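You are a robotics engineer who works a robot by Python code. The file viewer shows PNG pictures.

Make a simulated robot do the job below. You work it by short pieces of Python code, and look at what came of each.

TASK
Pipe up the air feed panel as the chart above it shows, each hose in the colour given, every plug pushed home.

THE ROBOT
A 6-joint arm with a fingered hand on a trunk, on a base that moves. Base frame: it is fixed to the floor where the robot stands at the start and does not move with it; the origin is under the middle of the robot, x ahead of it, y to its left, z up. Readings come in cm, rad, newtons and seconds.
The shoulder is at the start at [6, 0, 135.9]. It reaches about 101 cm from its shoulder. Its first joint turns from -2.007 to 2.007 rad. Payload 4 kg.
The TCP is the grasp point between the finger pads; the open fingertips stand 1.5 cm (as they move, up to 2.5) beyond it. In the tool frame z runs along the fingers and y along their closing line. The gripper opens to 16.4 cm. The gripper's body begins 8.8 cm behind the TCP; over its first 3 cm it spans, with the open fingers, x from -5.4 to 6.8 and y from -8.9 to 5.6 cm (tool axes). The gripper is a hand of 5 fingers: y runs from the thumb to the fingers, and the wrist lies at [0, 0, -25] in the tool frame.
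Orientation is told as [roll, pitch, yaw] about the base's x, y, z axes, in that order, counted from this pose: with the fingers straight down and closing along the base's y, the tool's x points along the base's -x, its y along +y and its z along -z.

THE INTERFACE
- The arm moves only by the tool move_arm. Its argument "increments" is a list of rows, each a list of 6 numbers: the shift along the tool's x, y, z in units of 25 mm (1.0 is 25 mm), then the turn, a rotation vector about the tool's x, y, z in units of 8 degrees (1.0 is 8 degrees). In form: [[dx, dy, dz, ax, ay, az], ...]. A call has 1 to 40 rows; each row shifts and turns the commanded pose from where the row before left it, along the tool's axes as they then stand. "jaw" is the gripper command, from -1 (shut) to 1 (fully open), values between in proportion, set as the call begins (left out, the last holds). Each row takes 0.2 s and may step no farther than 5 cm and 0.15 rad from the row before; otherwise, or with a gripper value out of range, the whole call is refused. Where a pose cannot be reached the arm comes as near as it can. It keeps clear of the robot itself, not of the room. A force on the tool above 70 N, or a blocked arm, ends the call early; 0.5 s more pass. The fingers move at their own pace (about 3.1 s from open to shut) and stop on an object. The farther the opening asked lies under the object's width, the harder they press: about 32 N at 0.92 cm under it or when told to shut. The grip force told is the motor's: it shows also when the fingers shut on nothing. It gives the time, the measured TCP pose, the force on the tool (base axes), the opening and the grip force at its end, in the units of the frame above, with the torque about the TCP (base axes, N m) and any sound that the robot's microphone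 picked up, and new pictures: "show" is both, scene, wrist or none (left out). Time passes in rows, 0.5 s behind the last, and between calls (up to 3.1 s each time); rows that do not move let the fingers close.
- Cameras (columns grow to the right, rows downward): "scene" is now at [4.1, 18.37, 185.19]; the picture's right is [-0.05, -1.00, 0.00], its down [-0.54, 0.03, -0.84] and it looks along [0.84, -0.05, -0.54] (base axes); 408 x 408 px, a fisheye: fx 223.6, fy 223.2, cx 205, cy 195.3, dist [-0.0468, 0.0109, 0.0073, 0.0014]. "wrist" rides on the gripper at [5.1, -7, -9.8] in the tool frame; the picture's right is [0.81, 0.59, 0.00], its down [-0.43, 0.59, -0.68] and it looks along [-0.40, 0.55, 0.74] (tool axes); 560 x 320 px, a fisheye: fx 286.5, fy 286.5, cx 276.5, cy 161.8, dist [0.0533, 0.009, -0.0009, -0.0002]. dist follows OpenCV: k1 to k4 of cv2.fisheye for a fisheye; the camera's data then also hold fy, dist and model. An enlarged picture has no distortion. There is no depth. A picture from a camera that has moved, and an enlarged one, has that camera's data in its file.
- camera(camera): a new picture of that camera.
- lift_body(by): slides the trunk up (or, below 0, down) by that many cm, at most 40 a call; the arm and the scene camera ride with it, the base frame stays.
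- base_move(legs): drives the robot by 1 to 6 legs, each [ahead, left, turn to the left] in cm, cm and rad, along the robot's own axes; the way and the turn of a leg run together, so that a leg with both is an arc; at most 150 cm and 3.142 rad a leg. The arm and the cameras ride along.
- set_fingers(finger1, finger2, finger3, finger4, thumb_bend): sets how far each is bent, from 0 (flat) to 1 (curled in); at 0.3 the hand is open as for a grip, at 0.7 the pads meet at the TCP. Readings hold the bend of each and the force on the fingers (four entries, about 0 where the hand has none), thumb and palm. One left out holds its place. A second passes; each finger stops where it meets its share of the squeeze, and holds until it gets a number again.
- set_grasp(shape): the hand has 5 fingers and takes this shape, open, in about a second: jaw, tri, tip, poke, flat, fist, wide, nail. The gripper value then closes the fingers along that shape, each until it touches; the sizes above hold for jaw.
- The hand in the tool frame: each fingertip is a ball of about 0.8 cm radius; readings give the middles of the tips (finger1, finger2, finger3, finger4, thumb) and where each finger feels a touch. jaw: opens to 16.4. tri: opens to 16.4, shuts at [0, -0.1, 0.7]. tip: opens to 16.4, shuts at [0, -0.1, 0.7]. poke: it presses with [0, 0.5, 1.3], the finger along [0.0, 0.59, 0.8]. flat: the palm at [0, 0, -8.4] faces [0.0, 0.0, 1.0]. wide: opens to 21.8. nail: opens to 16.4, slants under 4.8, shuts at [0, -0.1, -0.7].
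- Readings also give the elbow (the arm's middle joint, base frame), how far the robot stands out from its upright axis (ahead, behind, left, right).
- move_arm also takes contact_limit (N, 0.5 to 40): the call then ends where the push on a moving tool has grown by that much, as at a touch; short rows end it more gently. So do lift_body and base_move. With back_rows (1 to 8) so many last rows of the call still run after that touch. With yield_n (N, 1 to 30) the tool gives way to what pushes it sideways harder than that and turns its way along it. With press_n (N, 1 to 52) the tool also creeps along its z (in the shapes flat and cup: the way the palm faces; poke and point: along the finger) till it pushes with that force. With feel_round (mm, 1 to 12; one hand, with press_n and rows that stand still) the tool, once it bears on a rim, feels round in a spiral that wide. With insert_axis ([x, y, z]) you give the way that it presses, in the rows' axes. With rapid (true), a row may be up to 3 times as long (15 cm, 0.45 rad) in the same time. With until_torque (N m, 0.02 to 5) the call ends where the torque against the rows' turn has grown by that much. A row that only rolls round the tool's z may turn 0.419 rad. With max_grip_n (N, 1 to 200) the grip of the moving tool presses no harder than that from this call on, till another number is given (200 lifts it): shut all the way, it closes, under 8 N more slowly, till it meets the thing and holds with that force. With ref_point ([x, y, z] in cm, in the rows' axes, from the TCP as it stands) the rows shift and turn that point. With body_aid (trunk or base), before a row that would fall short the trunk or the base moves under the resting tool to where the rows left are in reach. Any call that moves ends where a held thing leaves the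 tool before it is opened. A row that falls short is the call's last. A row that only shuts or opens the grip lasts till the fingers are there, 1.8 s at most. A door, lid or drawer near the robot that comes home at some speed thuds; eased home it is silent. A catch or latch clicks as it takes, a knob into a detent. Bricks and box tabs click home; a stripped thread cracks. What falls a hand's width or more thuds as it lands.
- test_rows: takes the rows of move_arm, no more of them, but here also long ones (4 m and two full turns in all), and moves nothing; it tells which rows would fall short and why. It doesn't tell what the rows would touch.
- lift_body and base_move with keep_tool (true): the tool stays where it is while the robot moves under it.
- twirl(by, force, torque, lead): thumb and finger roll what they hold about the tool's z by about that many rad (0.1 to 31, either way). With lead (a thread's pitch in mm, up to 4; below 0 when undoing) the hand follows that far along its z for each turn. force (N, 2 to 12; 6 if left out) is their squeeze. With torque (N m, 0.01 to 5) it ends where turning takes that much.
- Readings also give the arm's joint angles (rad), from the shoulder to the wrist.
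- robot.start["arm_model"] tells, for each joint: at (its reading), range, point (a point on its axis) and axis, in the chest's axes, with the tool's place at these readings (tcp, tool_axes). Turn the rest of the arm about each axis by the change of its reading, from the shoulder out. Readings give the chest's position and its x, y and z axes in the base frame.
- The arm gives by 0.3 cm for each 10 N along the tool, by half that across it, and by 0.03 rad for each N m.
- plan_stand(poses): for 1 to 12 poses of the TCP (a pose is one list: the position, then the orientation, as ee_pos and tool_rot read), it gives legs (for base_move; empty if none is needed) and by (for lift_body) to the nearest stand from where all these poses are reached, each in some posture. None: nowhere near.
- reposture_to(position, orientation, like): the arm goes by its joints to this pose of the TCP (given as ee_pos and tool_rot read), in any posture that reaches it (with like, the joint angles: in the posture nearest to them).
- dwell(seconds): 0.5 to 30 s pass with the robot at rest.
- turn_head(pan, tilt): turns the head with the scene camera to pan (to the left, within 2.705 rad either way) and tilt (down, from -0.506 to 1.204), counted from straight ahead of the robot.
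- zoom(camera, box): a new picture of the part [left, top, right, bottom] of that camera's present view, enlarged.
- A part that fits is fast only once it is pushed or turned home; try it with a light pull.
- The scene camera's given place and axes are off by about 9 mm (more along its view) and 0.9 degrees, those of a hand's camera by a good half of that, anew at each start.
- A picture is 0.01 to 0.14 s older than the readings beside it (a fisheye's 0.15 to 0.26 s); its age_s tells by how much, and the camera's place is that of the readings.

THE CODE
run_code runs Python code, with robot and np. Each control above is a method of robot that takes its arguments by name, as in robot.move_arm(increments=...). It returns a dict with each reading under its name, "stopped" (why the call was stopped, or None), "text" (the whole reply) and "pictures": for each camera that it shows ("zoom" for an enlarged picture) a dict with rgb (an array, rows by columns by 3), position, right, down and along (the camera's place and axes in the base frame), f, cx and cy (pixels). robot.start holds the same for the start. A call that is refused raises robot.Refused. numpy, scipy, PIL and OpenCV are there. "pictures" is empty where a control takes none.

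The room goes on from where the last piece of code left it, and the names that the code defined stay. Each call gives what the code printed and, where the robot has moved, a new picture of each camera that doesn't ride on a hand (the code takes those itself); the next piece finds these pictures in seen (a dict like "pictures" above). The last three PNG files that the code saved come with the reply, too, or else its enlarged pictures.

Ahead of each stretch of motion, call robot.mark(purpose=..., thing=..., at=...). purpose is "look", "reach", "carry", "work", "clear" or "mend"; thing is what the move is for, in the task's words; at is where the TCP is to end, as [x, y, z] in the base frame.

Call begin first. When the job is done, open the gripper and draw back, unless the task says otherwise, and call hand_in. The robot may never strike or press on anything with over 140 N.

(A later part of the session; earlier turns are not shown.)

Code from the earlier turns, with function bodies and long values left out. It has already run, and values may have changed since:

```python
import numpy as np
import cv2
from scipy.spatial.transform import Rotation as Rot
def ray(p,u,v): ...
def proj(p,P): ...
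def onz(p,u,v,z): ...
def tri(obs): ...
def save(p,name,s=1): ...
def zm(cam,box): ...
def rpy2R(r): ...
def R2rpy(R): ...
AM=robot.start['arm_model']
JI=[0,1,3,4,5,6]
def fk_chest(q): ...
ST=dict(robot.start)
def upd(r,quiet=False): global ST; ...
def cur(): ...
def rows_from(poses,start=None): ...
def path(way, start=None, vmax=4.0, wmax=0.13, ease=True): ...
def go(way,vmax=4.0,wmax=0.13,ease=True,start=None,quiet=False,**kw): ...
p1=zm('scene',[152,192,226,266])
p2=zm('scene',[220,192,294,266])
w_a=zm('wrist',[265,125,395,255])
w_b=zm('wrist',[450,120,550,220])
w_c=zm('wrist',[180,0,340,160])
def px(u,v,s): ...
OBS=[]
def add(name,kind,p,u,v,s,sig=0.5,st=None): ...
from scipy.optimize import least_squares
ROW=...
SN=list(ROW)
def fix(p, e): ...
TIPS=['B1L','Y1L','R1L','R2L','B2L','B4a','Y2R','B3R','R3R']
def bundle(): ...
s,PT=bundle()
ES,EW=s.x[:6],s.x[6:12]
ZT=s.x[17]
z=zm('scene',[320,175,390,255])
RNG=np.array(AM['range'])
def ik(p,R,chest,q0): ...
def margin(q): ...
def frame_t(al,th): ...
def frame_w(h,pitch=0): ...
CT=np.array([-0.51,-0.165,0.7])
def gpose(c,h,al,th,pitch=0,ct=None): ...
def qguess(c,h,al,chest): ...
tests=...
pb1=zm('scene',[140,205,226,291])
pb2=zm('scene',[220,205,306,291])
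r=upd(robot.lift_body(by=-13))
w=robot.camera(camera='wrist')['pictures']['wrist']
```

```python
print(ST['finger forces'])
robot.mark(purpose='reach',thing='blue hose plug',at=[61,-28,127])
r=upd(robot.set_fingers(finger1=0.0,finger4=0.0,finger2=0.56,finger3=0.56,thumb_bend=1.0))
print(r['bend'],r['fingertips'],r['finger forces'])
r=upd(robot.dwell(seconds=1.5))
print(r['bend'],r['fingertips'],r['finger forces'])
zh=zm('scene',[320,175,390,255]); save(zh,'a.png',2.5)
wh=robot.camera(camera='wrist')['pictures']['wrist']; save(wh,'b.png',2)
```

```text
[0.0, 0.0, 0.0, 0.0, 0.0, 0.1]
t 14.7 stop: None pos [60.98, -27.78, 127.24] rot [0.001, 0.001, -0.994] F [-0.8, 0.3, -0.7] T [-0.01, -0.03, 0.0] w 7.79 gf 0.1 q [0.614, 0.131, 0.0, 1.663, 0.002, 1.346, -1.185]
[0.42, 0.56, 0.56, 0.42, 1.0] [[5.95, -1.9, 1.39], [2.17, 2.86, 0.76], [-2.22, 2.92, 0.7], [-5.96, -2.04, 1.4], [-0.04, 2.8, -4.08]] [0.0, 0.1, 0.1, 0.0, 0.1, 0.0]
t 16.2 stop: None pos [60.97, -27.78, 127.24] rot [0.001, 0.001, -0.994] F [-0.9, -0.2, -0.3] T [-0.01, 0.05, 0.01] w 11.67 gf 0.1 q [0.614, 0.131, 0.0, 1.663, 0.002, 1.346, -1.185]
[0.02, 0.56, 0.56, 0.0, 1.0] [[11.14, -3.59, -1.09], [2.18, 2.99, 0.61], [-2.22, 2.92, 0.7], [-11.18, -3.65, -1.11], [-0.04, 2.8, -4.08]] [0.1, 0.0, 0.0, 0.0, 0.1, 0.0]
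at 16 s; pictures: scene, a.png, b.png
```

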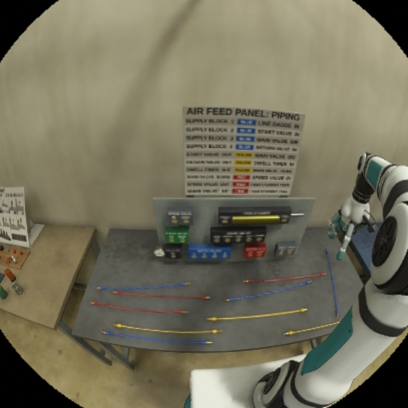

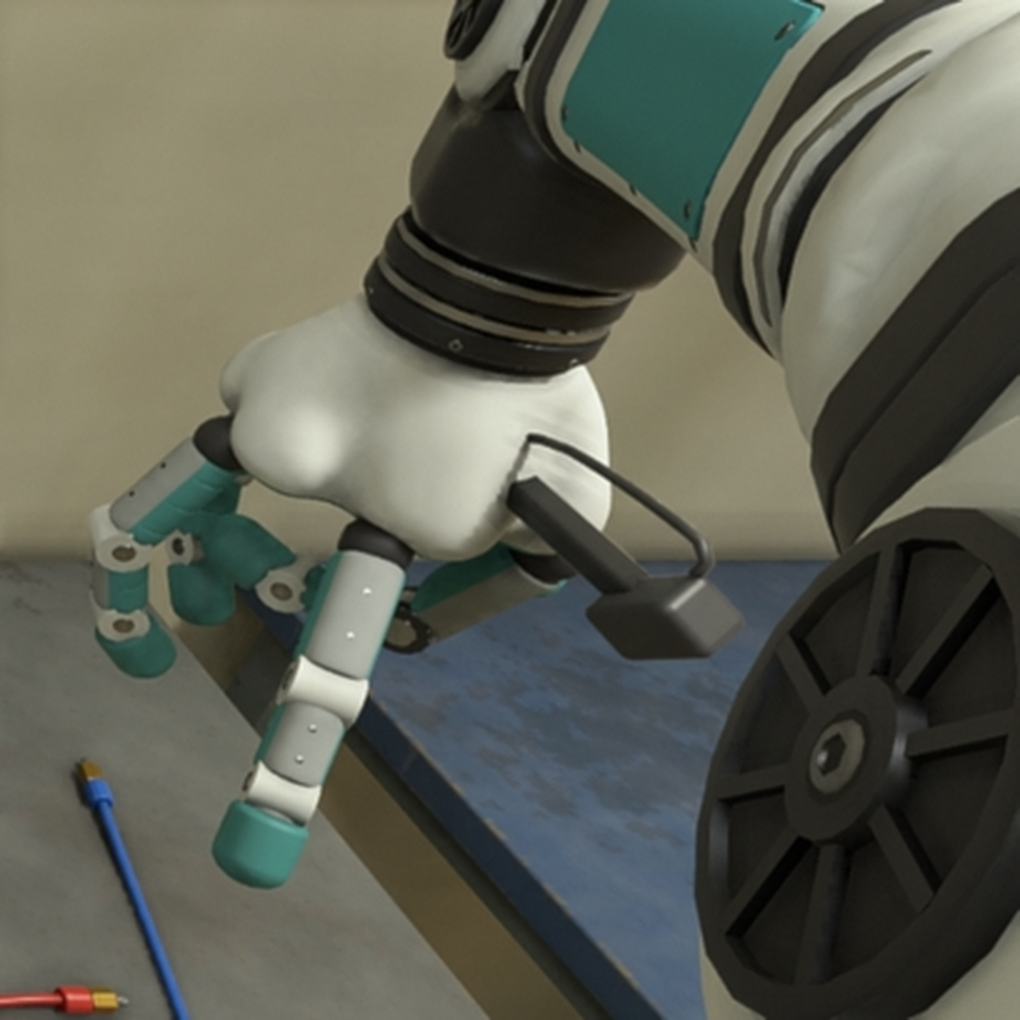

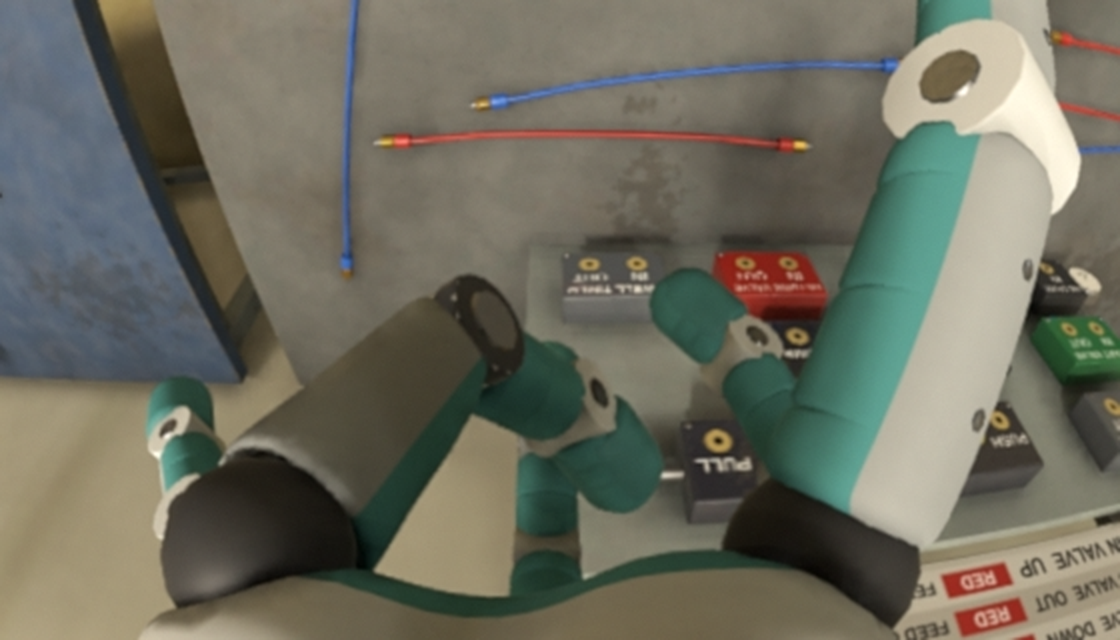

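```python
p,R=cur()
zf=fix(zh,ES)
def tool_pt(pic,u,v,n,d):
    o=R.T@(pic['position']-p);dd=R.T@ray(pic,u,v);t=(d-o@n)/(dd@n);return o+t*dd
az=np.radians(54);er=np.array([np.cos(az),np.sin(az),0]);n=np.array([np.sin(az),-np.cos(az),0])
print('tip proj',proj(zf,p+R@np.array([2.18,2.99,0.65]))*2.5,proj(zf,p+R@np.array([11.15,-3.6,-1.05]))*2.5)
for nm,uv,d in [('base',(220,440),0),('pip',(122,553),.9),('dip',(123,626),.8),('tip',(145,648),0),('pipout',(88,530),0)]:
    X=tool_pt(zf,uv[0]/2.5,uv[1]/2.5,n,d);print(nm,X@er,X[2])
def find_sock(pic,uv,rad):
    # centre of the brass ring near uv by an ellipse fit; rad = its rough radius in px
    im=pic['rgb'].astype(float);u,v=uv;m=int(rad*2.0)+3;x0,y0=int(u)-m,int(v)-m
    if x0<0 or y0<0 or x0+2*m>=im.shape[1] or y0+2*m>=im.shape[0]: return None
    k=4;sub=cv2.resize(im[y0:y0+2*m,x0:x0+2*m],None,fx=k,fy=k,interpolation=cv2.INTER_CUBIC)
    sc=np.minimum(sub[...,0],sub[...,1]*1.25)-sub[...,2]
    hi=np.percentile(sc,97);lo=np.median(sc)
    if hi-lo<25: return None
    cs,_=cv2.findContours((sc>(hi+lo)/2).astype(np.uint8),cv2.RETR_EXTERNAL,cv2.CHAIN_APPROX_NONE)
    best=None
    for c in cs:
        if len(c)<20: continue
        e=cv2.fitEllipse(c);cx,cy=e[0];A=np.pi*e[1][0]*e[1][1]/4
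        if not(0.7<max(e[1])/2/k/rad<1.6) or abs(cv2.contourArea(c)/A-1)>0.04: continue
        d=np.hypot(cx-m*k,cy-m*k)
        if best is None or d<best[0]: best=(d,(cx+.5)/k-.5+x0,(cy+.5)/k-.5+y0,e[1][0]/k,e[1][1]/k)
    return None if best is None else best[1:]
SOBS=[]
def harvest(pic,kind,ep,sig=None,names=None):
    out=[];pf=fix(pic,ES if kind=='s' else EW)
    for nme in names or SN:
        if (PT[nme]-pf['position'])@pf['along']<1: continue
        uv=proj(pf,PT[nme]);rad=1.0*pic['f']/((PT[nme]-pf['position'])@pf['along'])
        f=find_sock(pic,uv,rad)
        if f: SOBS.append((nme,kind,{k:w for k,w in pic.items() if k!='rgb'},f[0],f[1],sig or 0.3,ep));out.append((nme,*np.round(np.array(f[:2])-uv,1),round(f[3]/rad,2)))
    return out
for pic,k,ep in [(p1,'s',0),(p2,'s',0),(w_a,'w',0),(w_b,'w',0),(pb1,'s',1),(pb2,'s',1)]: print(harvest(pic,k,ep))
for bx in ([150,200,215,265],[205,200,270,265],[245,200,310,265]): print(harvest(zm('scene',bx),'s',1))
for bx in ([275,110,405,240],[470,110,560,230]): print(harvest(zm('wrist',bx),'w',1))
```

```text
tip proj [146.493 640.799] [244.322 846.054]
base 4.550845246494385 -8.502581121128479
pip 6.103266472655437 -3.693951227770384
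dip 4.970856418549402 -0.42162642185779475
tip 3.6303312865903212 1.0006762210232694
pipout 7.054316290457816 -3.742607378715576
[('LG', np.float64(-0.2), np.float64(0.1), np.float64(1.97)), ('S1', np.float64(-0.1), np.float64(-0.1), np.float64(1.92)), ('S2', np.float64(-0.3), np.float64(-0.1), np.float64(1.91)), ('S3', np.float64(0.0), np.float64(-0.2), np.float64(1.91)), ('S4', np.float64(-0.1), np.float64(-0.3), np.float64(1.91)), ('STin', np.float64(-0.1), np.float64(-0.0), np.float64(1.94)), ('STout', np.float64(-0.3), np.float64(-0.1), np.float64(1.93)), ('GO', np.float64(-0.2), np.float64(-0.3), np.float64(1.92)), ('DOWN', np.float64(-0.6), np.float64(-0.4), np.float64(1.94)), ('SPin', np.float64(-0.1), np.float64(-0.2), np.float64(1.93)), ('SPout', np.float64(-0.2), np.float64(-0.2), np.float64(1.91)), ('PUSH', np.float64(-0.1), np.float64(-0.4), np.float64(1.92))]
[('RVin', np.float64(-0.2), np.float64(-0.0), np.float64(1.97)), ('RVout', np.float64(-0.2), np.float64(-0.1), np.float64(1.99)), ('DTin', np.float64(-0.2), np.float64(-0.3), np.float64(1.95)), ('DTout', np.float64(-0.4), np.float64(-0.4), np.float64(1.95)), ('AIR', np.float64(-0.0), np.float64(-0.2), np.float64(1.91)), ('UP', np.float64(-0.1), np.float64(-0.1), np.float64(1.94)), ('HOME', np.float64(-0.3), np.float64(-0.2), np.float64(1.95)), ('PULL', np.float64(-0.5), np.float64(-0.3), np.float64(1.96))]
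[('RVin', np.float64(-0.3), np.float64(0.6), np.float64(2.04)), ('RVout', np.float64(-0.4), np.float64(0.4), np.float64(2.01)), ('DTin', np.float64(-0.6), np.float64(0.1), np.float64(1.93)), ('DTout', np.float64(-0.2), np.float64(0.0), np.float64(1.91)), ('HOME', np.float64(-0.2), np.float64(0.5), np.float64(2.03)), ('PULL', np.float64(-0.6), np.float64(0.0), np.float64(1.99))]
[('STin', np.float64(-0.1), np.float64(1.1), np.float64(2.45)), ('STout', np.float64(-0.1), np.float64(0.9), np.float64(2.39)), ('SPin', np.float64(0.0), np.float64(1.4), np.float64(2.59)), ('SPout', np.float64(-0.1), np.float64(1.2), np.float64(2.53))]
[('LG', np.float64(-0.1), np.float64(0.6), np.float64(1.97)), ('S1', np.float64(0.1), np.float64(0.4), np.float64(1.91)), ('S2', np.float64(-0.1), np.float64(0.4), np.float64(1.89)), ('S3', np.float64(0.3), np.float64(0.3), np.float64(1.9)), ('S4', np.float64(0.1), np.float64(0.2), np.float64(1.91)), ('STin', np.float64(0.1), np.float64(0.6), np.float64(1.94)), ('STout', np.float64(-0.1), np.float64(0.5), np.float64(1.93)), ('GO', np.float64(0.0), np.float64(0.2), np.float64(1.94)), ('SPin', np.float64(0.1), np.float64(0.4), np.float64(1.93)), ('SPout', np.float64(0.0), np.float64(0.3), np.float64(1.93)), ('PUSH', np.float64(0.2), np.float64(0.1), np.float64(1.94))]
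[('RVin', np.float64(-0.2), np.float64(-0.2), np.float64(1.98)), ('RVout', np.float64(-0.1), np.float64(-0.2), np.float64(1.98)), ('DTin', np.float64(-0.3), np.float64(-0.4), np.float64(1.98)), ('DTout', np.float64(-0.6), np.float64(-0.5), np.float64(1.98)), ('DOWN', np.float64(-0.0), np.float64(0.0), np.float64(1.95)), ('AIR', np.float64(0.0), np.float64(0.1), np.float64(1.94)), ('UP', np.float64(-0.1), np.float64(-0.1), np.float64(1.94)), ('HOME', np.float64(-0.3), np.float64(-0.2), np.float64(1.95)), ('PULL', np.float64(-0.6), np.float64(-0.4), np.float64(1.98))]
[('LG', np.float64(0.3), np.float64(0.7), np.float64(1.95)), ('S1', np.float64(0.8), np.float64(0.5), np.float64(1.91)), ('S2', np.float64(0.6), np.float64(0.5), np.float64(1.92)), ('STin', np.float64(0.5), np.float64(0.5), np.float64(1.94)), ('STout', np.float64(0.3), np.float64(0.4), np.float64(1.93)), ('SPin', np.float64(0.6), np.float64(0.0), np.float64(1.93)), ('SPout', np.float64(0.6), np.float64(-0.0), np.float64(1.92))]
[('S3', np.float64(1.5), np.float64(1.0), np.float64(1.92)), ('S4', np.float64(1.5), np.float64(0.9), np.float64(1.92)), ('RVin', np.float64(1.1), np.float64(0.6), np.float64(1.97)), ('RVout', np.float64(1.3), np.float64(0.5), np.float64(1.98)), ('GO', np.float64(1.3), np.float64(0.5), np.float64(1.92)), ('DOWN', np.float64(0.9), np.float64(0.5), np.float64(1.93)), ('AIR', np.float64(1.4), np.float64(0.3), np.float64(1.92)), ('UP', np.float64(1.3), np.float64(0.3), np.float64(1.94)), ('HOME', np.float64(1.1), np.float64(0.2), np.float64(1.95)), ('PUSH', np.float64(1.7), np.float64(-0.0), np.float64(1.93))]
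[('RVin', np.float64(0.6), np.float64(-0.3), np.float64(1.96)), ('RVout', np.float64(0.6), np.float64(-0.3), np.float64(1.98)), ('DTin', np.float64(0.5), np.float64(-0.5), np.float64(1.96)), ('DTout', np.float64(0.2), np.float64(-0.7), np.float64(1.97)), ('HOME', np.float64(0.5), np.float64(-0.4), np.float64(1.95)), ('PULL', np.float64(0.3), np.float64(-0.7), np.float64(1.98))]
[('RVin', np.float64(-0.0), np.float64(-2.4), np.float64(2.07)), ('RVout', np.float64(-0.3), np.float64(-2.5), np.float64(2.03)), ('DTin', np.float64(-0.4), np.float64(-2.7), np.float64(1.93)), ('DTout', np.float64(0.3), np.float64(-2.8), np.float64(1.91)), ('PULL', np.float64(-0.3), np.float64(-4.1), np.float64(2.04))]
[('LG', np.float64(1.5), np.float64(-1.4), np.float64(2.58)), ('STin', np.float64(2.1), np.float64(-1.3), np.float64(2.81)), ('STout', np.float64(2.0), np.float64(-1.4), np.float64(2.71)), ('SPout', np.float64(2.8), np.float64(-1.1), np.float64(2.97)), ('PUSH', np.float64(1.0), np.float64(-1.3), np.float64(2.41))]
at 16 s; pictures: 045_zoom.png, 046_zoom.png, 047_zoom.png
```

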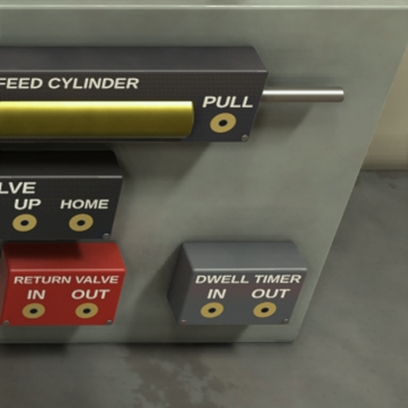

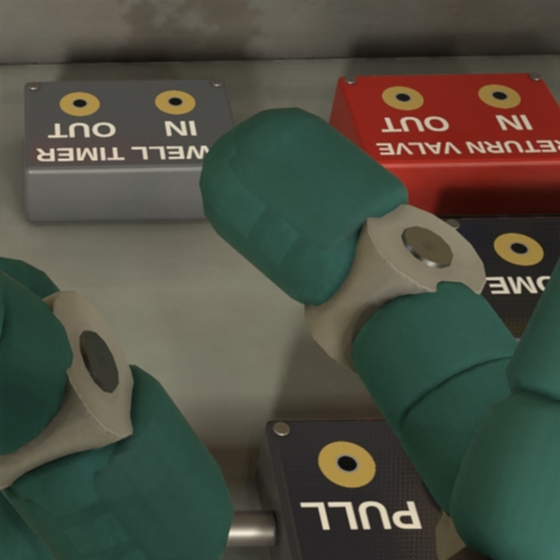

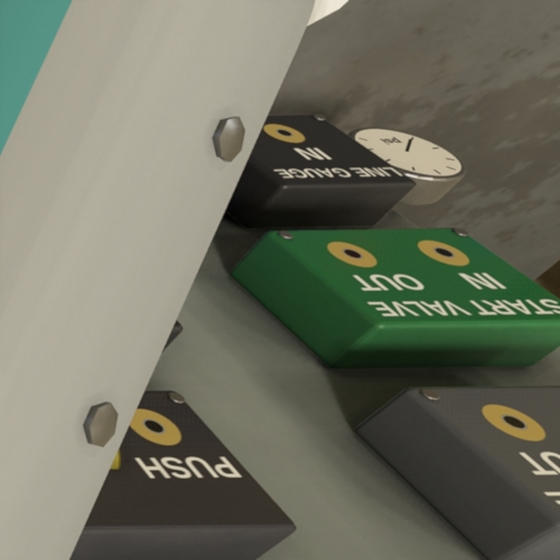

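```python
GOBS=[(n,k,p_,u,v,sg,0) for n,k,p_,u,v,sg in OBS if n in TIPS]   # other points
def pkey(k,p_): return (k,)+tuple(np.round(p_['position'],2))+tuple(np.round(p_['along'],3))
BX=None
def bundle2(verbose=True):
    global ES,EW,PT,YAW,ZT,BX
    obs=SOBS+GOBS; keys=sorted(set(pkey(o[1],o[2]) for o in obs)); free=sorted(set(o[0] for o in GOBS))
    groups={}
    for o in obs: groups.setdefault((pkey(o[1],o[2]),o[2]['f'],o[2]['cx'],o[2]['cy']),[]).append(o)
    nf=len(free);b0=41+3*nf
    def pts(x):
        x0,yaw,z0,z1,z2,zt=x[12:18];P={}
        for i,n in enumerate(SN): y=x[18+i];P[n]=np.array([x0-np.tan(yaw)*y,y,[z0,z1,z2][ROW[n]]])
        for i,n in enumerate(free): P[n]=x[41+3*i:44+3*i]
        return P
    def res(x):
        P=pts(x);r=[]
        for g,oo in groups.items():
            k=oo[0][1];j=keys.index(g[0]);e=(x[:6] if k=='s' else x[6:12])+x[b0+6*j:b0+6*j+6]
            X=np.array([P[o[0]] for o in oo])
            if oo[0][6]==0: X=X+np.c_[x[38]-x[40]*X[:,1],x[39]+x[40]*X[:,0],0*X[:,0]]
            r.append(((proj(fix(oo[0][2],e),X)-np.array([o[3:5] for o in oo]))/np.array([[o[5]] for o in oo])).ravel())
        r+=[x[:3]/0.012,x[3:6]/0.8,x[6:9]/0.007,x[9:12]/0.4,x[38:40]/0.3,x[40:41]/0.003,(x[b0:].reshape(-1,6)/np.array([.001]*3+[.05]*3)).ravel()]
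        r.append([(P[n][2]-x[17])/0.05 for n in free])
        return np.concatenate(r)
    x=np.r_[ES,EW,86.4,-0.028,PT['S1'][2],PT['GO'][2],PT['PUSH'][2],ZT,[PT[n][1] for n in SN],0,0,0,np.concatenate([PT[n] for n in free]),np.zeros(6*len(keys))]
    s=least_squares(res,x,loss='soft_l1',f_scale=2,x_scale='jac');x=s.x;BX=x
    ES,EW,YAW,ZT=x[:6],x[6:12],x[13],x[17];PT.update(pts(x))
    if verbose:
        print('cost',round(s.cost,1),len(s.fun),'ES',ES,'EW',EW,'\npanel',x[12:18],'odo',x[38:41]);print('sd',np.sqrt(np.diag(np.linalg.inv(s.jac.T@s.jac)))[:19])
bundle2()
for n in SN: print(n,PT[n],end='; ')
wf=fix(w_c,EW);Q=[onz(wf,*px(u,v,2),ZT) for u,v in [(677,282),(702,282),(743,281),(790,280),(765,258),(765,303),(722,260),(722,303),(900,268),(900,287),(690,278),(690,287)]]
print('\n',[round(np.linalg.norm(Q[i]-Q[j]),2) for i,j in [(0,1),(1,2),(2,3),(4,5),(6,7),(8,9),(10,11)]])
Sf=fix(seen['scene'],ES);c=proj(Sf,[76.6,25,ZT]);print(c)
zb=zm('scene',[c[0]-20,c[1]-20,c[0]+20,c[1]+20]);save(zb,'a.png',2)
```

```text
cost 31.4 268 ES [-0.008  0.005 -0.013 -1.293  1.371  1.299] EW [ 0.003 -0.002 -0.002 -0.093  0.207 -0.321] 
panel [ 86.108  -0.028  92.733 103.263 113.809  84.747] odo [ 0.043  0.063 -0.001]
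sd [0.002 0.004 0.003 0.32  0.397 0.321 0.001 0.003 0.004 0.295 0.334 0.365 0.364 0.005 0.471 0.451 0.435 0.614 0.441]
LG [86.928 29.723 92.733]; S1 [86.663 20.106 92.733]; S2 [86.535 15.474 92.733]; S3 [86.407 10.845 92.733]; S4 [86.28   6.228 92.733]; RVin [85.953 -5.635 92.733]; RVout [ 85.825 -10.253  92.733]; DTin [ 85.524 -21.182  92.733]; DTout [ 85.396 -25.795  92.733]; STin [ 86.923  29.519 103.263]; STout [ 86.795  24.9   103.263]; GO [ 86.394  10.35  103.263]; DOWN [ 86.266   5.717 103.263]; AIR [ 86.138   1.079 103.263]; UP [ 86.01   -3.54  103.263]; HOME [ 85.883  -8.145 103.263]; SPin [ 86.867  27.51  113.809]; SPout [ 86.74   22.888 113.809]; PUSH [ 86.319   7.66  113.809]; PULL [ 85.626 -17.485 113.809]; 
 [np.float64(0.88), np.float64(1.44), np.float64(1.65), np.float64(1.48), np.float64(1.42), np.float64(0.63), np.float64(0.3)]
[184.169 284.123]
at 16 s; pictures: a.png
```

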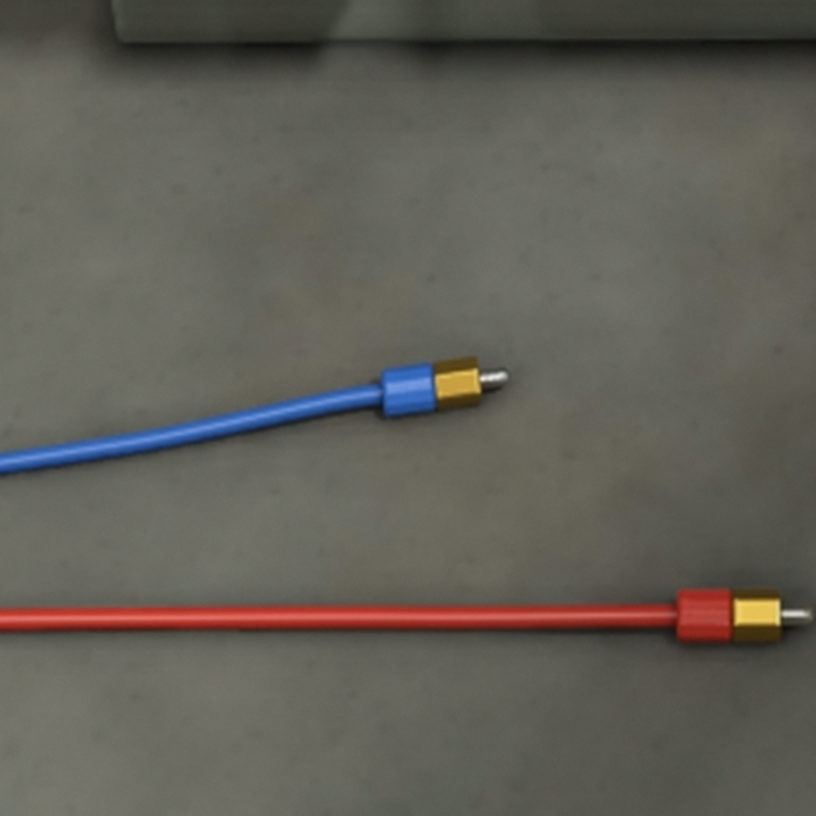

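```python
def sph_chain(P,r,n=4):
    return [(np.array(P[i])+(np.array(P[i+1])-P[i])*t,r) for i in range(len(P)-1) for t in np.linspace(0,1,n)]
def radial(az,pts): az=np.radians(az);return [np.array([r*np.cos(az),r*np.sin(az),z]) for r,z in pts]
def hand_spheres(r=2.6):
    S=[];k=(r-2.6)/1.1
    for az,nm in((54,'f2'),(126,'f3')):
        c=radial(az,[(4.55,-8.5),(5.45+.65*k,-3.9),(4.15+.82*k,-.7),(r,.7)])
        S+=[(*s_,nm) for s_ in sph_chain(c[:2],1.0)+sph_chain(c[1:3],.9)+sph_chain(c[2:],.8)]
    for az,nm in((-18,'f1'),(198,'f4')): S+=[(*s_,nm) for s_ in sph_chain(radial(az,[(4.55,-8.5),(11.75,-1.05)]),.85,10)]
    S+=[(*s_,'th') for s_ in sph_chain(radial(270,[(4.55,-8.5),(2.4,-3.2),(-.8,-3),(-2.8,-4)]),1.0)]
    for az in range(0,360,30):
        S+=[(radial(az,[(4.4,z)])[0],1.2,'body') for z in(-10,-12.5)]+[(radial(az,[(3.5,z)])[0],1.2,'wrist') for z in(-15,-18,-22,-26)]
    S.append((np.array([5.1,-7,-9.8])-1.0*np.array([-.4,.55,.74]),2.3,'cam'))
    return np.array([s_[0] for s_ in S]),np.array([s_[1] for s_ in S]),[s_[2] for s_ in S]
def box_d(X,lo,hi):
    d=np.maximum(lo-X,X-hi);return np.linalg.norm(np.maximum(d,0),axis=1)+np.minimum(d.max(1),0)
def clearance(poses,r=2.6):
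    C,rad,nm=hand_spheres(r);best={}
    for i,(p,R) in enumerate(poses):
        X=p+C@R.T;Y=X.copy();Y[:,0]=X[:,0]-(PT['AIR'][0]-np.tan(YAW)*(X[:,1]-PT['AIR'][1]))
        D={'table':X[:,2]-(ZT-.72),'panel':box_d(Y,np.array([3.4,-33,80]),np.array([6,37,165]))}
        D['blocks']=np.min([box_d(Y,np.array([0,y0,PT[s_][2]-2]),np.array([4,y1,PT[s_][2]+6])) for s_,y0,y1 in(('S1',-29,39),('GO',-11.5,33),('PUSH',-28,31))],axis=0)
        for k,d in D.items():
            d=d-rad;j=d.argmin()
            if k not in best or d[j]<best[k][0]: best[k]=(round(float(d[j]),2),nm[j],i)
    return best
TH=13;CT=np.array([0,2.1,0.7])
def G(c,h,th=None,pitch=0): return gpose(c,h,90,TH if th is None else th,pitch,CT)
def hv(h): return np.array([np.cos(np.radians(h)),np.sin(np.radians(h)),0])
def check(way,r=3.7,**kw):
    ps=path(way,**kw);print(len(ps),'rows',clearance(ps,r),robot.test_rows(increments=rows_from(ps))['text'].split('fingertips')[0])
zf=fix(zb,ES);tip=onz(zf,*px(508,377,2),ZT);rear=onz(zf,*px(384,394,2),ZT)
h=np.degrees(np.arctan2(*(tip-rear)[[1,0]]));print(tip,rear,h,np.linalg.norm(tip-rear))
c0=tip-3.45*hv(h)
way=[G([66,0,112],-30),G(c0+[-3.5,0,8],h)]
check(way)
robot.mark(purpose='reach',thing='blue hose plug',at=list(G(c0,h)[0]))
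r=go(way)
w=robot.camera(camera='wrist')['pictures']['wrist']; save(w,'b.png',2)
```

```text
[76.818 22.288 84.747] [76.372 26.116 84.747] -83.34059052949327 3.8535928971123643
19 rows {'table': (8.12, 'f2', 18), 'panel': (6.24, 'f1', 18), 'blocks': (2.84, 'f1', 18)} every row is in reach

t 20.9 stop: None pos [72.78, 27.52, 92.51] rot [0.23, -0.001, -3.027] F [0.2, -0.2, -0.2] T [-0.01, 0.02, -0.01] w 11.67 gf 0.0 q [-0.567, 0.866, 0.0, 1.485, -0.258, 0.911, 2.201]
at 21 s; pictures: scene, b.png
```

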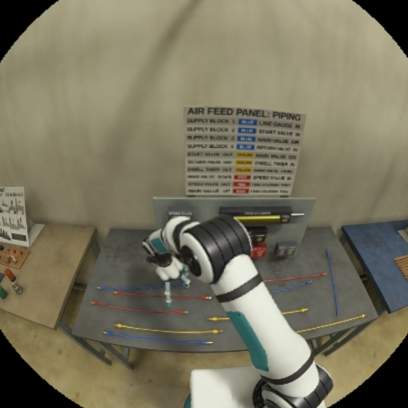

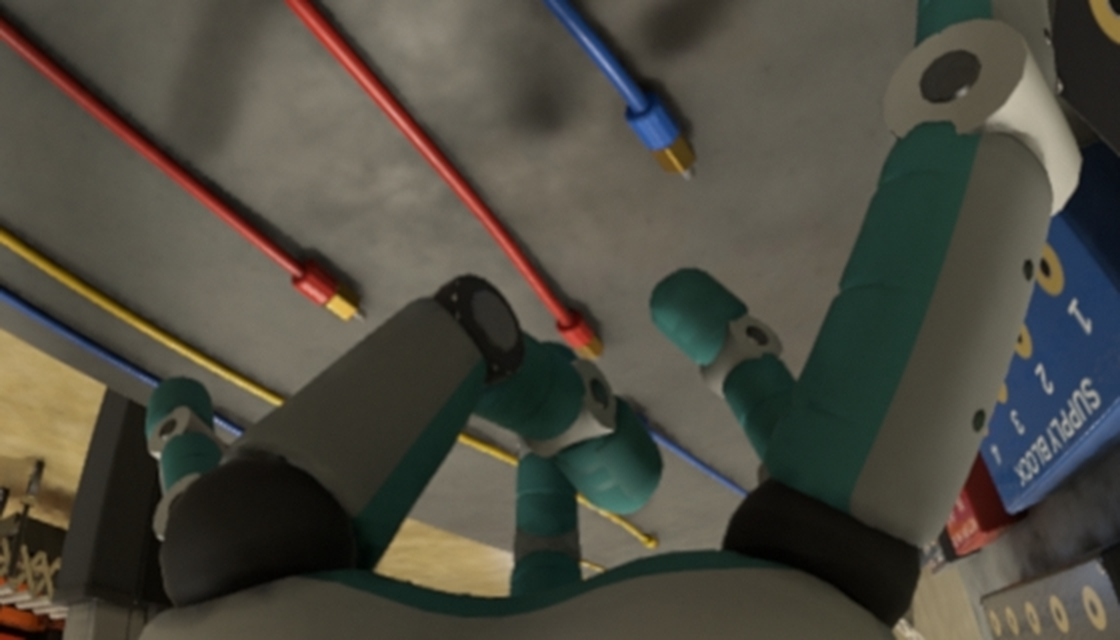

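```python
LP,LH,LS,RP,RS,RH=0.88,1.44,1.62,0.2,0.73,0.3
def circ(c,a,r,n=48):
    e1=np.cross(a,[0,0,1.]);e1=e1/np.linalg.norm(e1) if np.linalg.norm(e1)>1e-6 else np.array([1.,0,0]);e2=np.cross(a,e1);t=np.linspace(0,2*np.pi,n)
    return c+r*(np.outer(np.cos(t),e1)+np.outer(np.sin(t),e2))
def draw_plug(img,pic,tip,a,s,col=(0,255,0)):
    def pl(X,cl=False):
        uv=(proj(pic,X)+.5)*s-.5;cv2.polylines(img,[np.round(uv*16).astype(np.int32)],cl,col,1,cv2.LINE_AA,4)
    for d,r in((RP,RP),(LP,RS),(LP+LH,RS),(LP+LH+LS,RS),(LP+LH+LS,RH)): pl(circ(tip-d*a,a,r))
    pl(np.array([tip,tip-(LP+LH+LS)*a]))
def big(pic,s): return cv2.resize(pic['rgb'],None,fx=s,fy=s,interpolation=cv2.INTER_CUBIC)
def zoom_at(cam,P,half):
    full=robot.camera(camera=cam)['pictures'][cam];c=proj(fix(full,EW if cam=='wrist' else ES),P);Hh,Ww=full['rgb'].shape[:2]
    c=np.clip(c,half,[Ww-half,Hh-half])
    return zm(cam,[c[0]-half,c[1]-half,c[0]+half,c[1]+half])
z1=zoom_at('wrist',c0,47);im=big(z1,2);draw_plug(im,fix(z1,EW),tip,hv(h),2);save(im,'a.png')
z2=zoom_at('wrist',PT['S1'],47);save(z2,'b.png')
z3=zoom_at('wrist',[62.2,25.5,ZT],47);save(z3,'c.png',2)
```

```text
at 21 s; pictures: a.png, b.png, c.png
```

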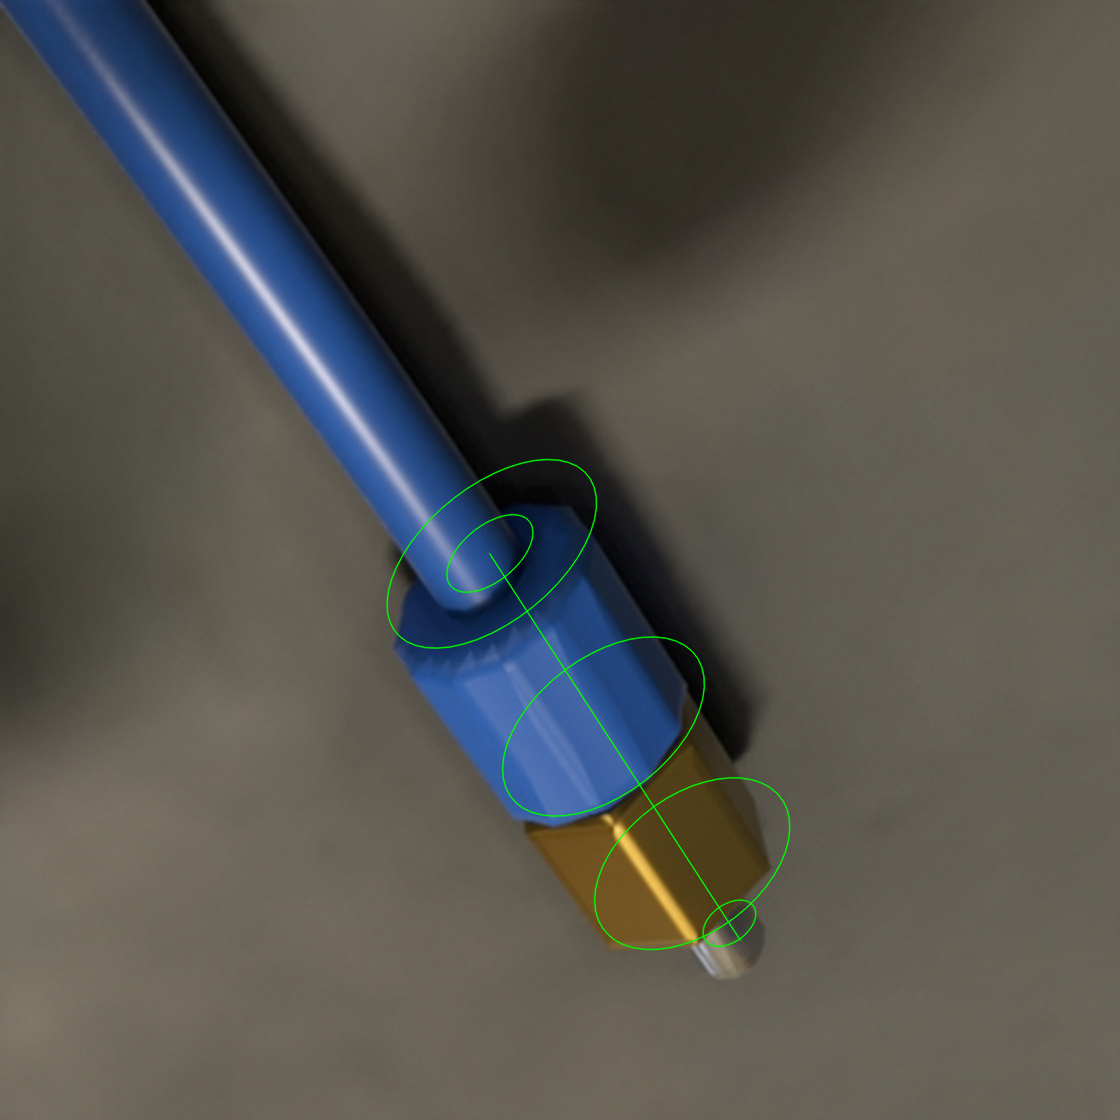

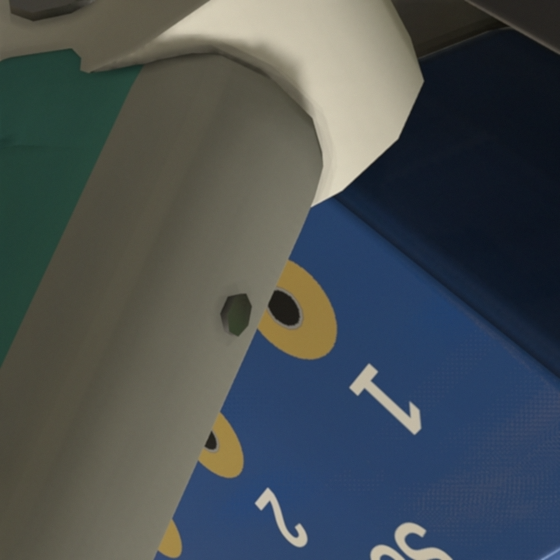

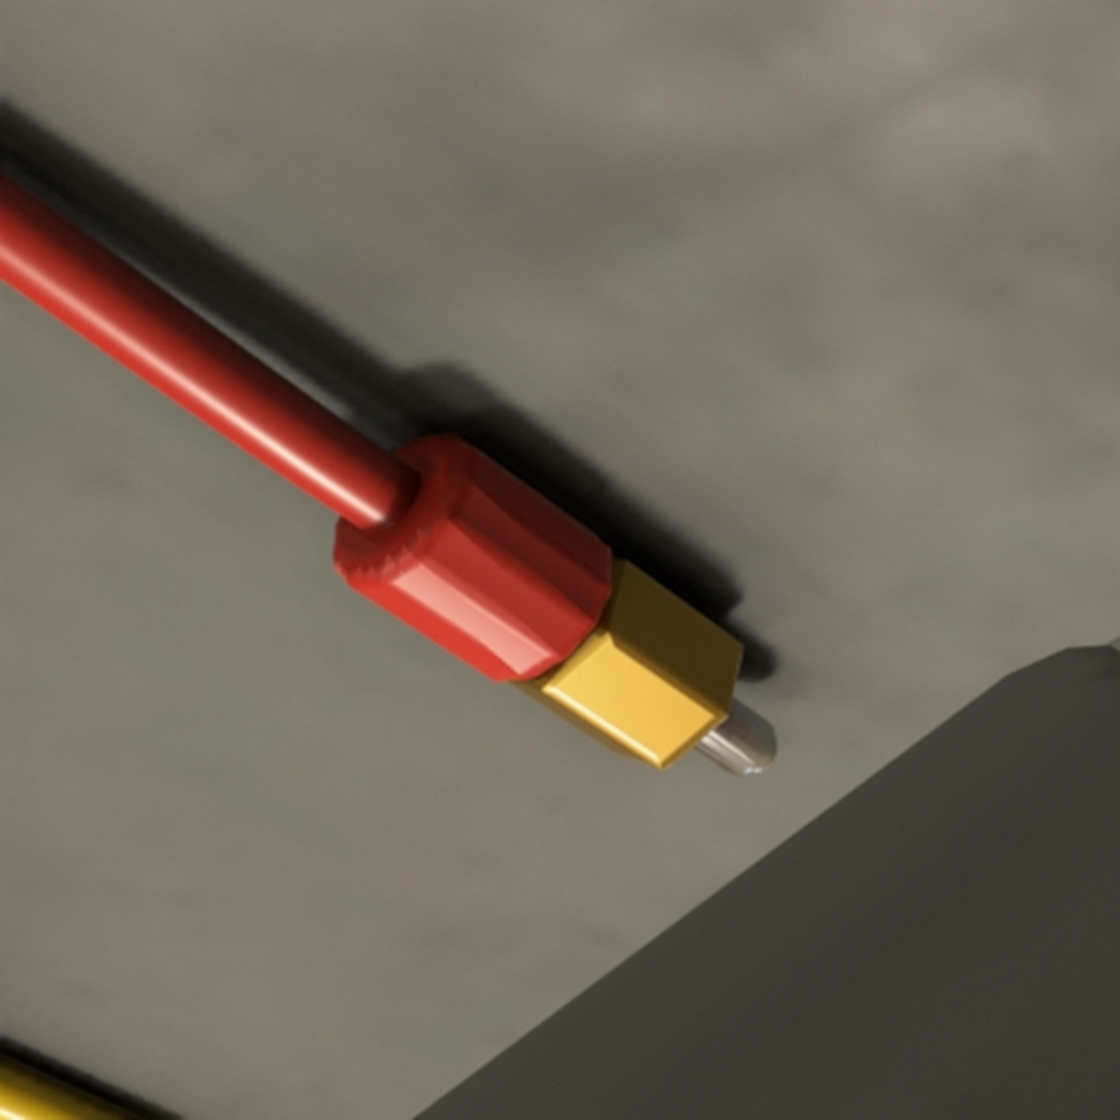

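```python
def nop(p_): return {k:w for k,w in p_.items() if k!='rgb'}
def gob(n,k,pic,u,v,s,sig): GOBS.append((n,k,nop(pic),*px(u,v,s),sig,1))
gob('B2Rr','w',z1,482,577,2,2);gob('B2Rr','s',zb,386,394,2,1);PT['B2Rr']=rear
gob('B2Rt','w',z1,738,962,2,2);gob('B2Rt','s',zb,509,377,2,1);PT['B2Rt']=tip
SOBS.append(('S1','w',nop(z2),284,308,1.0,1))
bundle2()
tip,rear=PT['B2Rt'],PT['B2Rr'];h=np.degrees(np.arctan2(*(tip-rear)[[1,0]]));print(tip,rear,h,np.linalg.norm(tip-rear))
CT=np.array([0,2.0,0.7])
c0=rear+0.55*hv(h);c0[2]=ZT
way=[G(c0+[-1.8,0,3.2],h),G(c0+[0,0,1.2],h),G(c0+[0,0,0.6],h)]
check(way,vmax=2.0)
```

```text
cost 32.9 286 ES [-0.008  0.004 -0.013 -1.221  1.442  1.287] EW [ 0.003 -0.002 -0.002 -0.068  0.169 -0.358] 
panel [ 85.977  -0.027  92.849 103.358 113.883  84.759] odo [ 0.013  0.074 -0.001]
sd [0.001 0.003 0.002 0.263 0.362 0.295 0.001 0.002 0.002 0.109 0.302 0.288 0.059 0.003 0.404 0.403 0.403 0.411 0.099]
[76.794 22.195 84.776] [76.318 26.096 84.74 ] -83.04847244621386 3.930519213907971
5 rows {'table': (0.74, 'f2', 4), 'panel': (2.65, 'f1', 4), 'blocks': (1.96, 'f1', 1)} every row is in reach
at 21 s; pictures: scene
```

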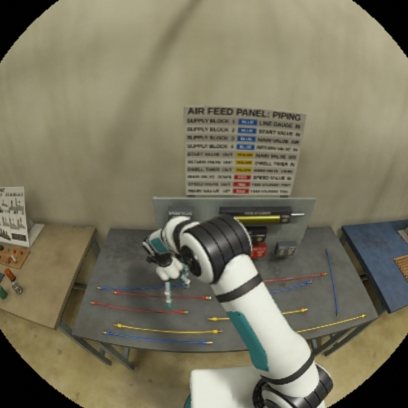

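```python
r=go([G(c0+[-1.8,0,3.2],h),G(c0+[0,0,1.1],h)],vmax=2.5)
z1=zoom_at('wrist',c0,60);im=big(z1,2);draw_plug(im,fix(z1,EW),tip,hv(h),2);save(im,'a.png')
r=go([G(c0+[0,0,-0.9],h)],vmax=0.15,ease=False,contact_limit=3)
def tips(r=None):
    r=r or ST;return np.array(r['ee_pos'])+np.array(r['fingertips'])@rpy2R(r['tool_rot']).T
print(tips(),r['finger forces']);print(r['text'][:300])
z2=zoom_at('wrist',c0,60);im=big(z2,2);draw_plug(im,fix(z2,EW),tip,hv(h),2);save(im,'b.png')
```

```text
t 22.2 stop: None pos [76.06, 27.84, 86.38] rot [0.225, 0.002, -3.022] F [0.2, -1.1, -0.9] T [0.01, -0.01, -0.02] w 11.67 gf 0.1 q [-0.543, 1.049, 0.0, 1.319, -0.265, 0.881, 2.178]
t 23.7 stop: stopped in row 5: the force on the tool changed by as much as was asked; the commanded pose now lies on the row's line, as far along as the tool got pos [76.18, 27.75, 85.99] rot [0.225, 0.004, -3.022] F [-0.2, -0.7, 1.7] T [-0.04, -0.02, 0.02] w 11.67 gf 0.6 q [-0.541, 1.058, 0.0, 1.311, -0.269, 0.878, 2.18]
[[86.793 32.795 86.296]
 [78.708 24.981 86.071]
 [74.534 24.432 86.116]
 [64.625 30.194 86.213]
 [76.339 25.937 90.592]] [0.0, 0.9, 0.1, 0.0, 0.1, 0.0]
clock: 23.7
ee_pos: [76.18, 27.75, 85.99]
tool_rot: [0.225, 0.004, -3.022]
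wrist_force: [-0.2, -0.7, 1.7]
torque: [-0.04, -0.02, 0.02]
grip_width: 11.67
gripper_force: 0.6
shape: fingers
bend: [0.02, 0.56, 0.56, 0.0, 1.0]
finger forces: [0.0, 0.9, 0.1, 0.0, 0.1, 0.0]
fingertips: [[11.14, -3.59, -1.0
at 24 s; pictures: scene, a.png, b.png
```

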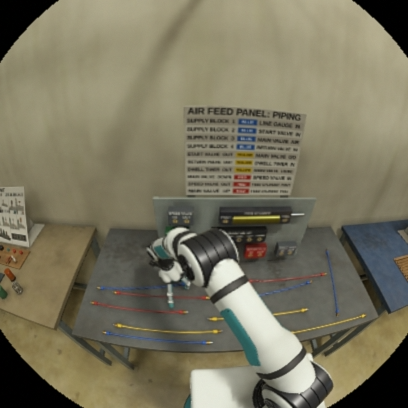

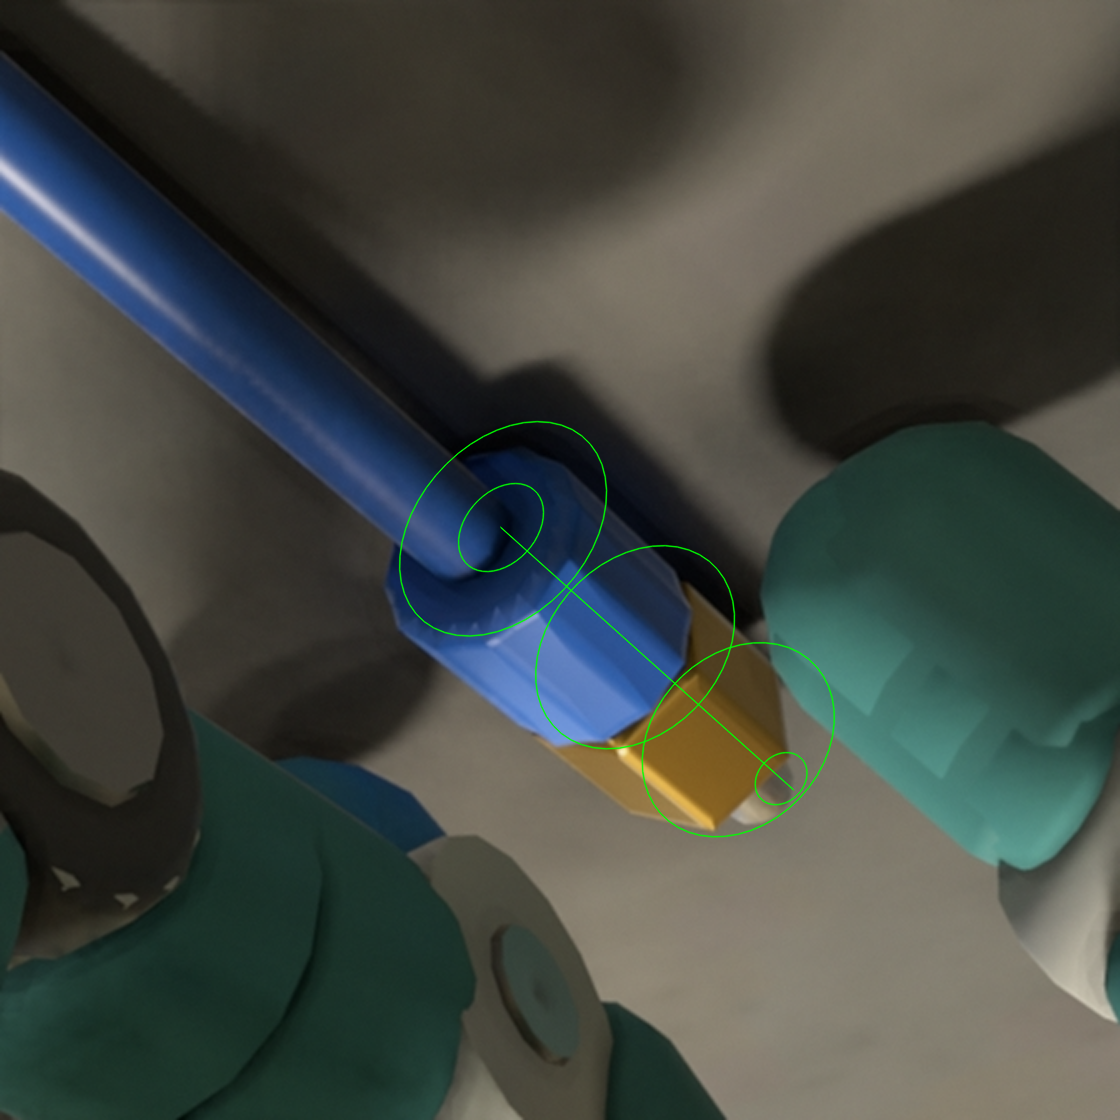

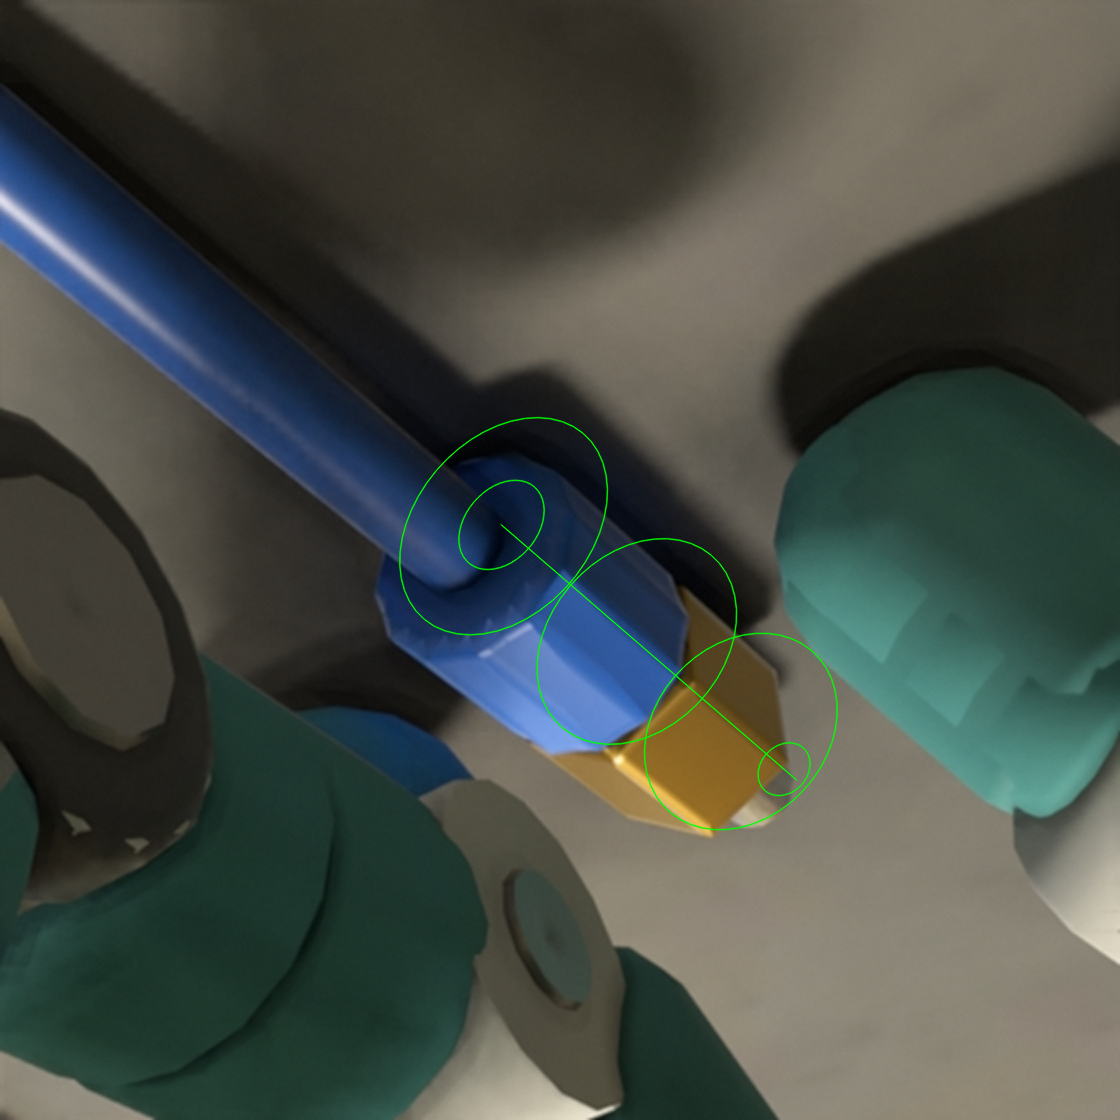

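```python
w=robot.camera(camera='wrist');print([k for k in w if k!='pictures'],w.get('ee_pos'))
w=w['pictures']['wrist'];print(nop(w),nop(z2))
p,R=cur();print(R.T@(w['position']-p))
im=big(w,3)
for e,col in((EW,(0,255,0)),(np.zeros(6),(255,0,0))):
    pf=fix(w,e)
    for X in tips():
        uv=(proj(pf,X)+.5)*3-.5;d=np.linalg.norm(X-pf['position'])
        cv2.circle(im,tuple(int(x) for x in uv),int(0.8/d*286.5*3),col,1,cv2.LINE_AA)
save(im,'a.png')
zs=zoom_at('scene',c0,34);im=big(zs,2.5);pf=fix(zs,ES);draw_plug(im,pf,tip,hv(h),2.5)
for X in tips():
    uv=(proj(pf,X)+.5)*2.5-.5;cv2.circle(im,tuple(int(x) for x in uv),int(0.8/((X-pf['position'])@pf['along'])*pf['f']*2.5),(255,0,0),1,cv2.LINE_AA)
save(im,'b.png')
```

```text
['stopped', 'text', 'taken'] None
{'position': array([80.03, 37.49, 94.  ]), 'right': array([ 0.872, -0.471,  0.134]), 'down': array([-0.38 , -0.477,  0.792]), 'along': array([-0.309, -0.742, -0.595]), 'f': 286.5, 'cx': 276.5, 'cy': 161.8, 'fy': 286.5, 'dist': array([ 0.053,  0.009, -0.001, -0.   ]), 'model': 'fisheye', 'age_s': 0.217} {'position': array([80.03, 37.49, 94.  ]), 'right': array([ 0.872, -0.471,  0.134]), 'down': array([-0.38 , -0.477,  0.792]), 'along': array([-0.309, -0.742, -0.595]), 'f': 1289.5, 'cx': 168.0, 'cy': 310.9, 'age_s': 0.217}
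[ 5.017 -7.196 -9.844]
at 24 s; pictures: a.png, b.png
```

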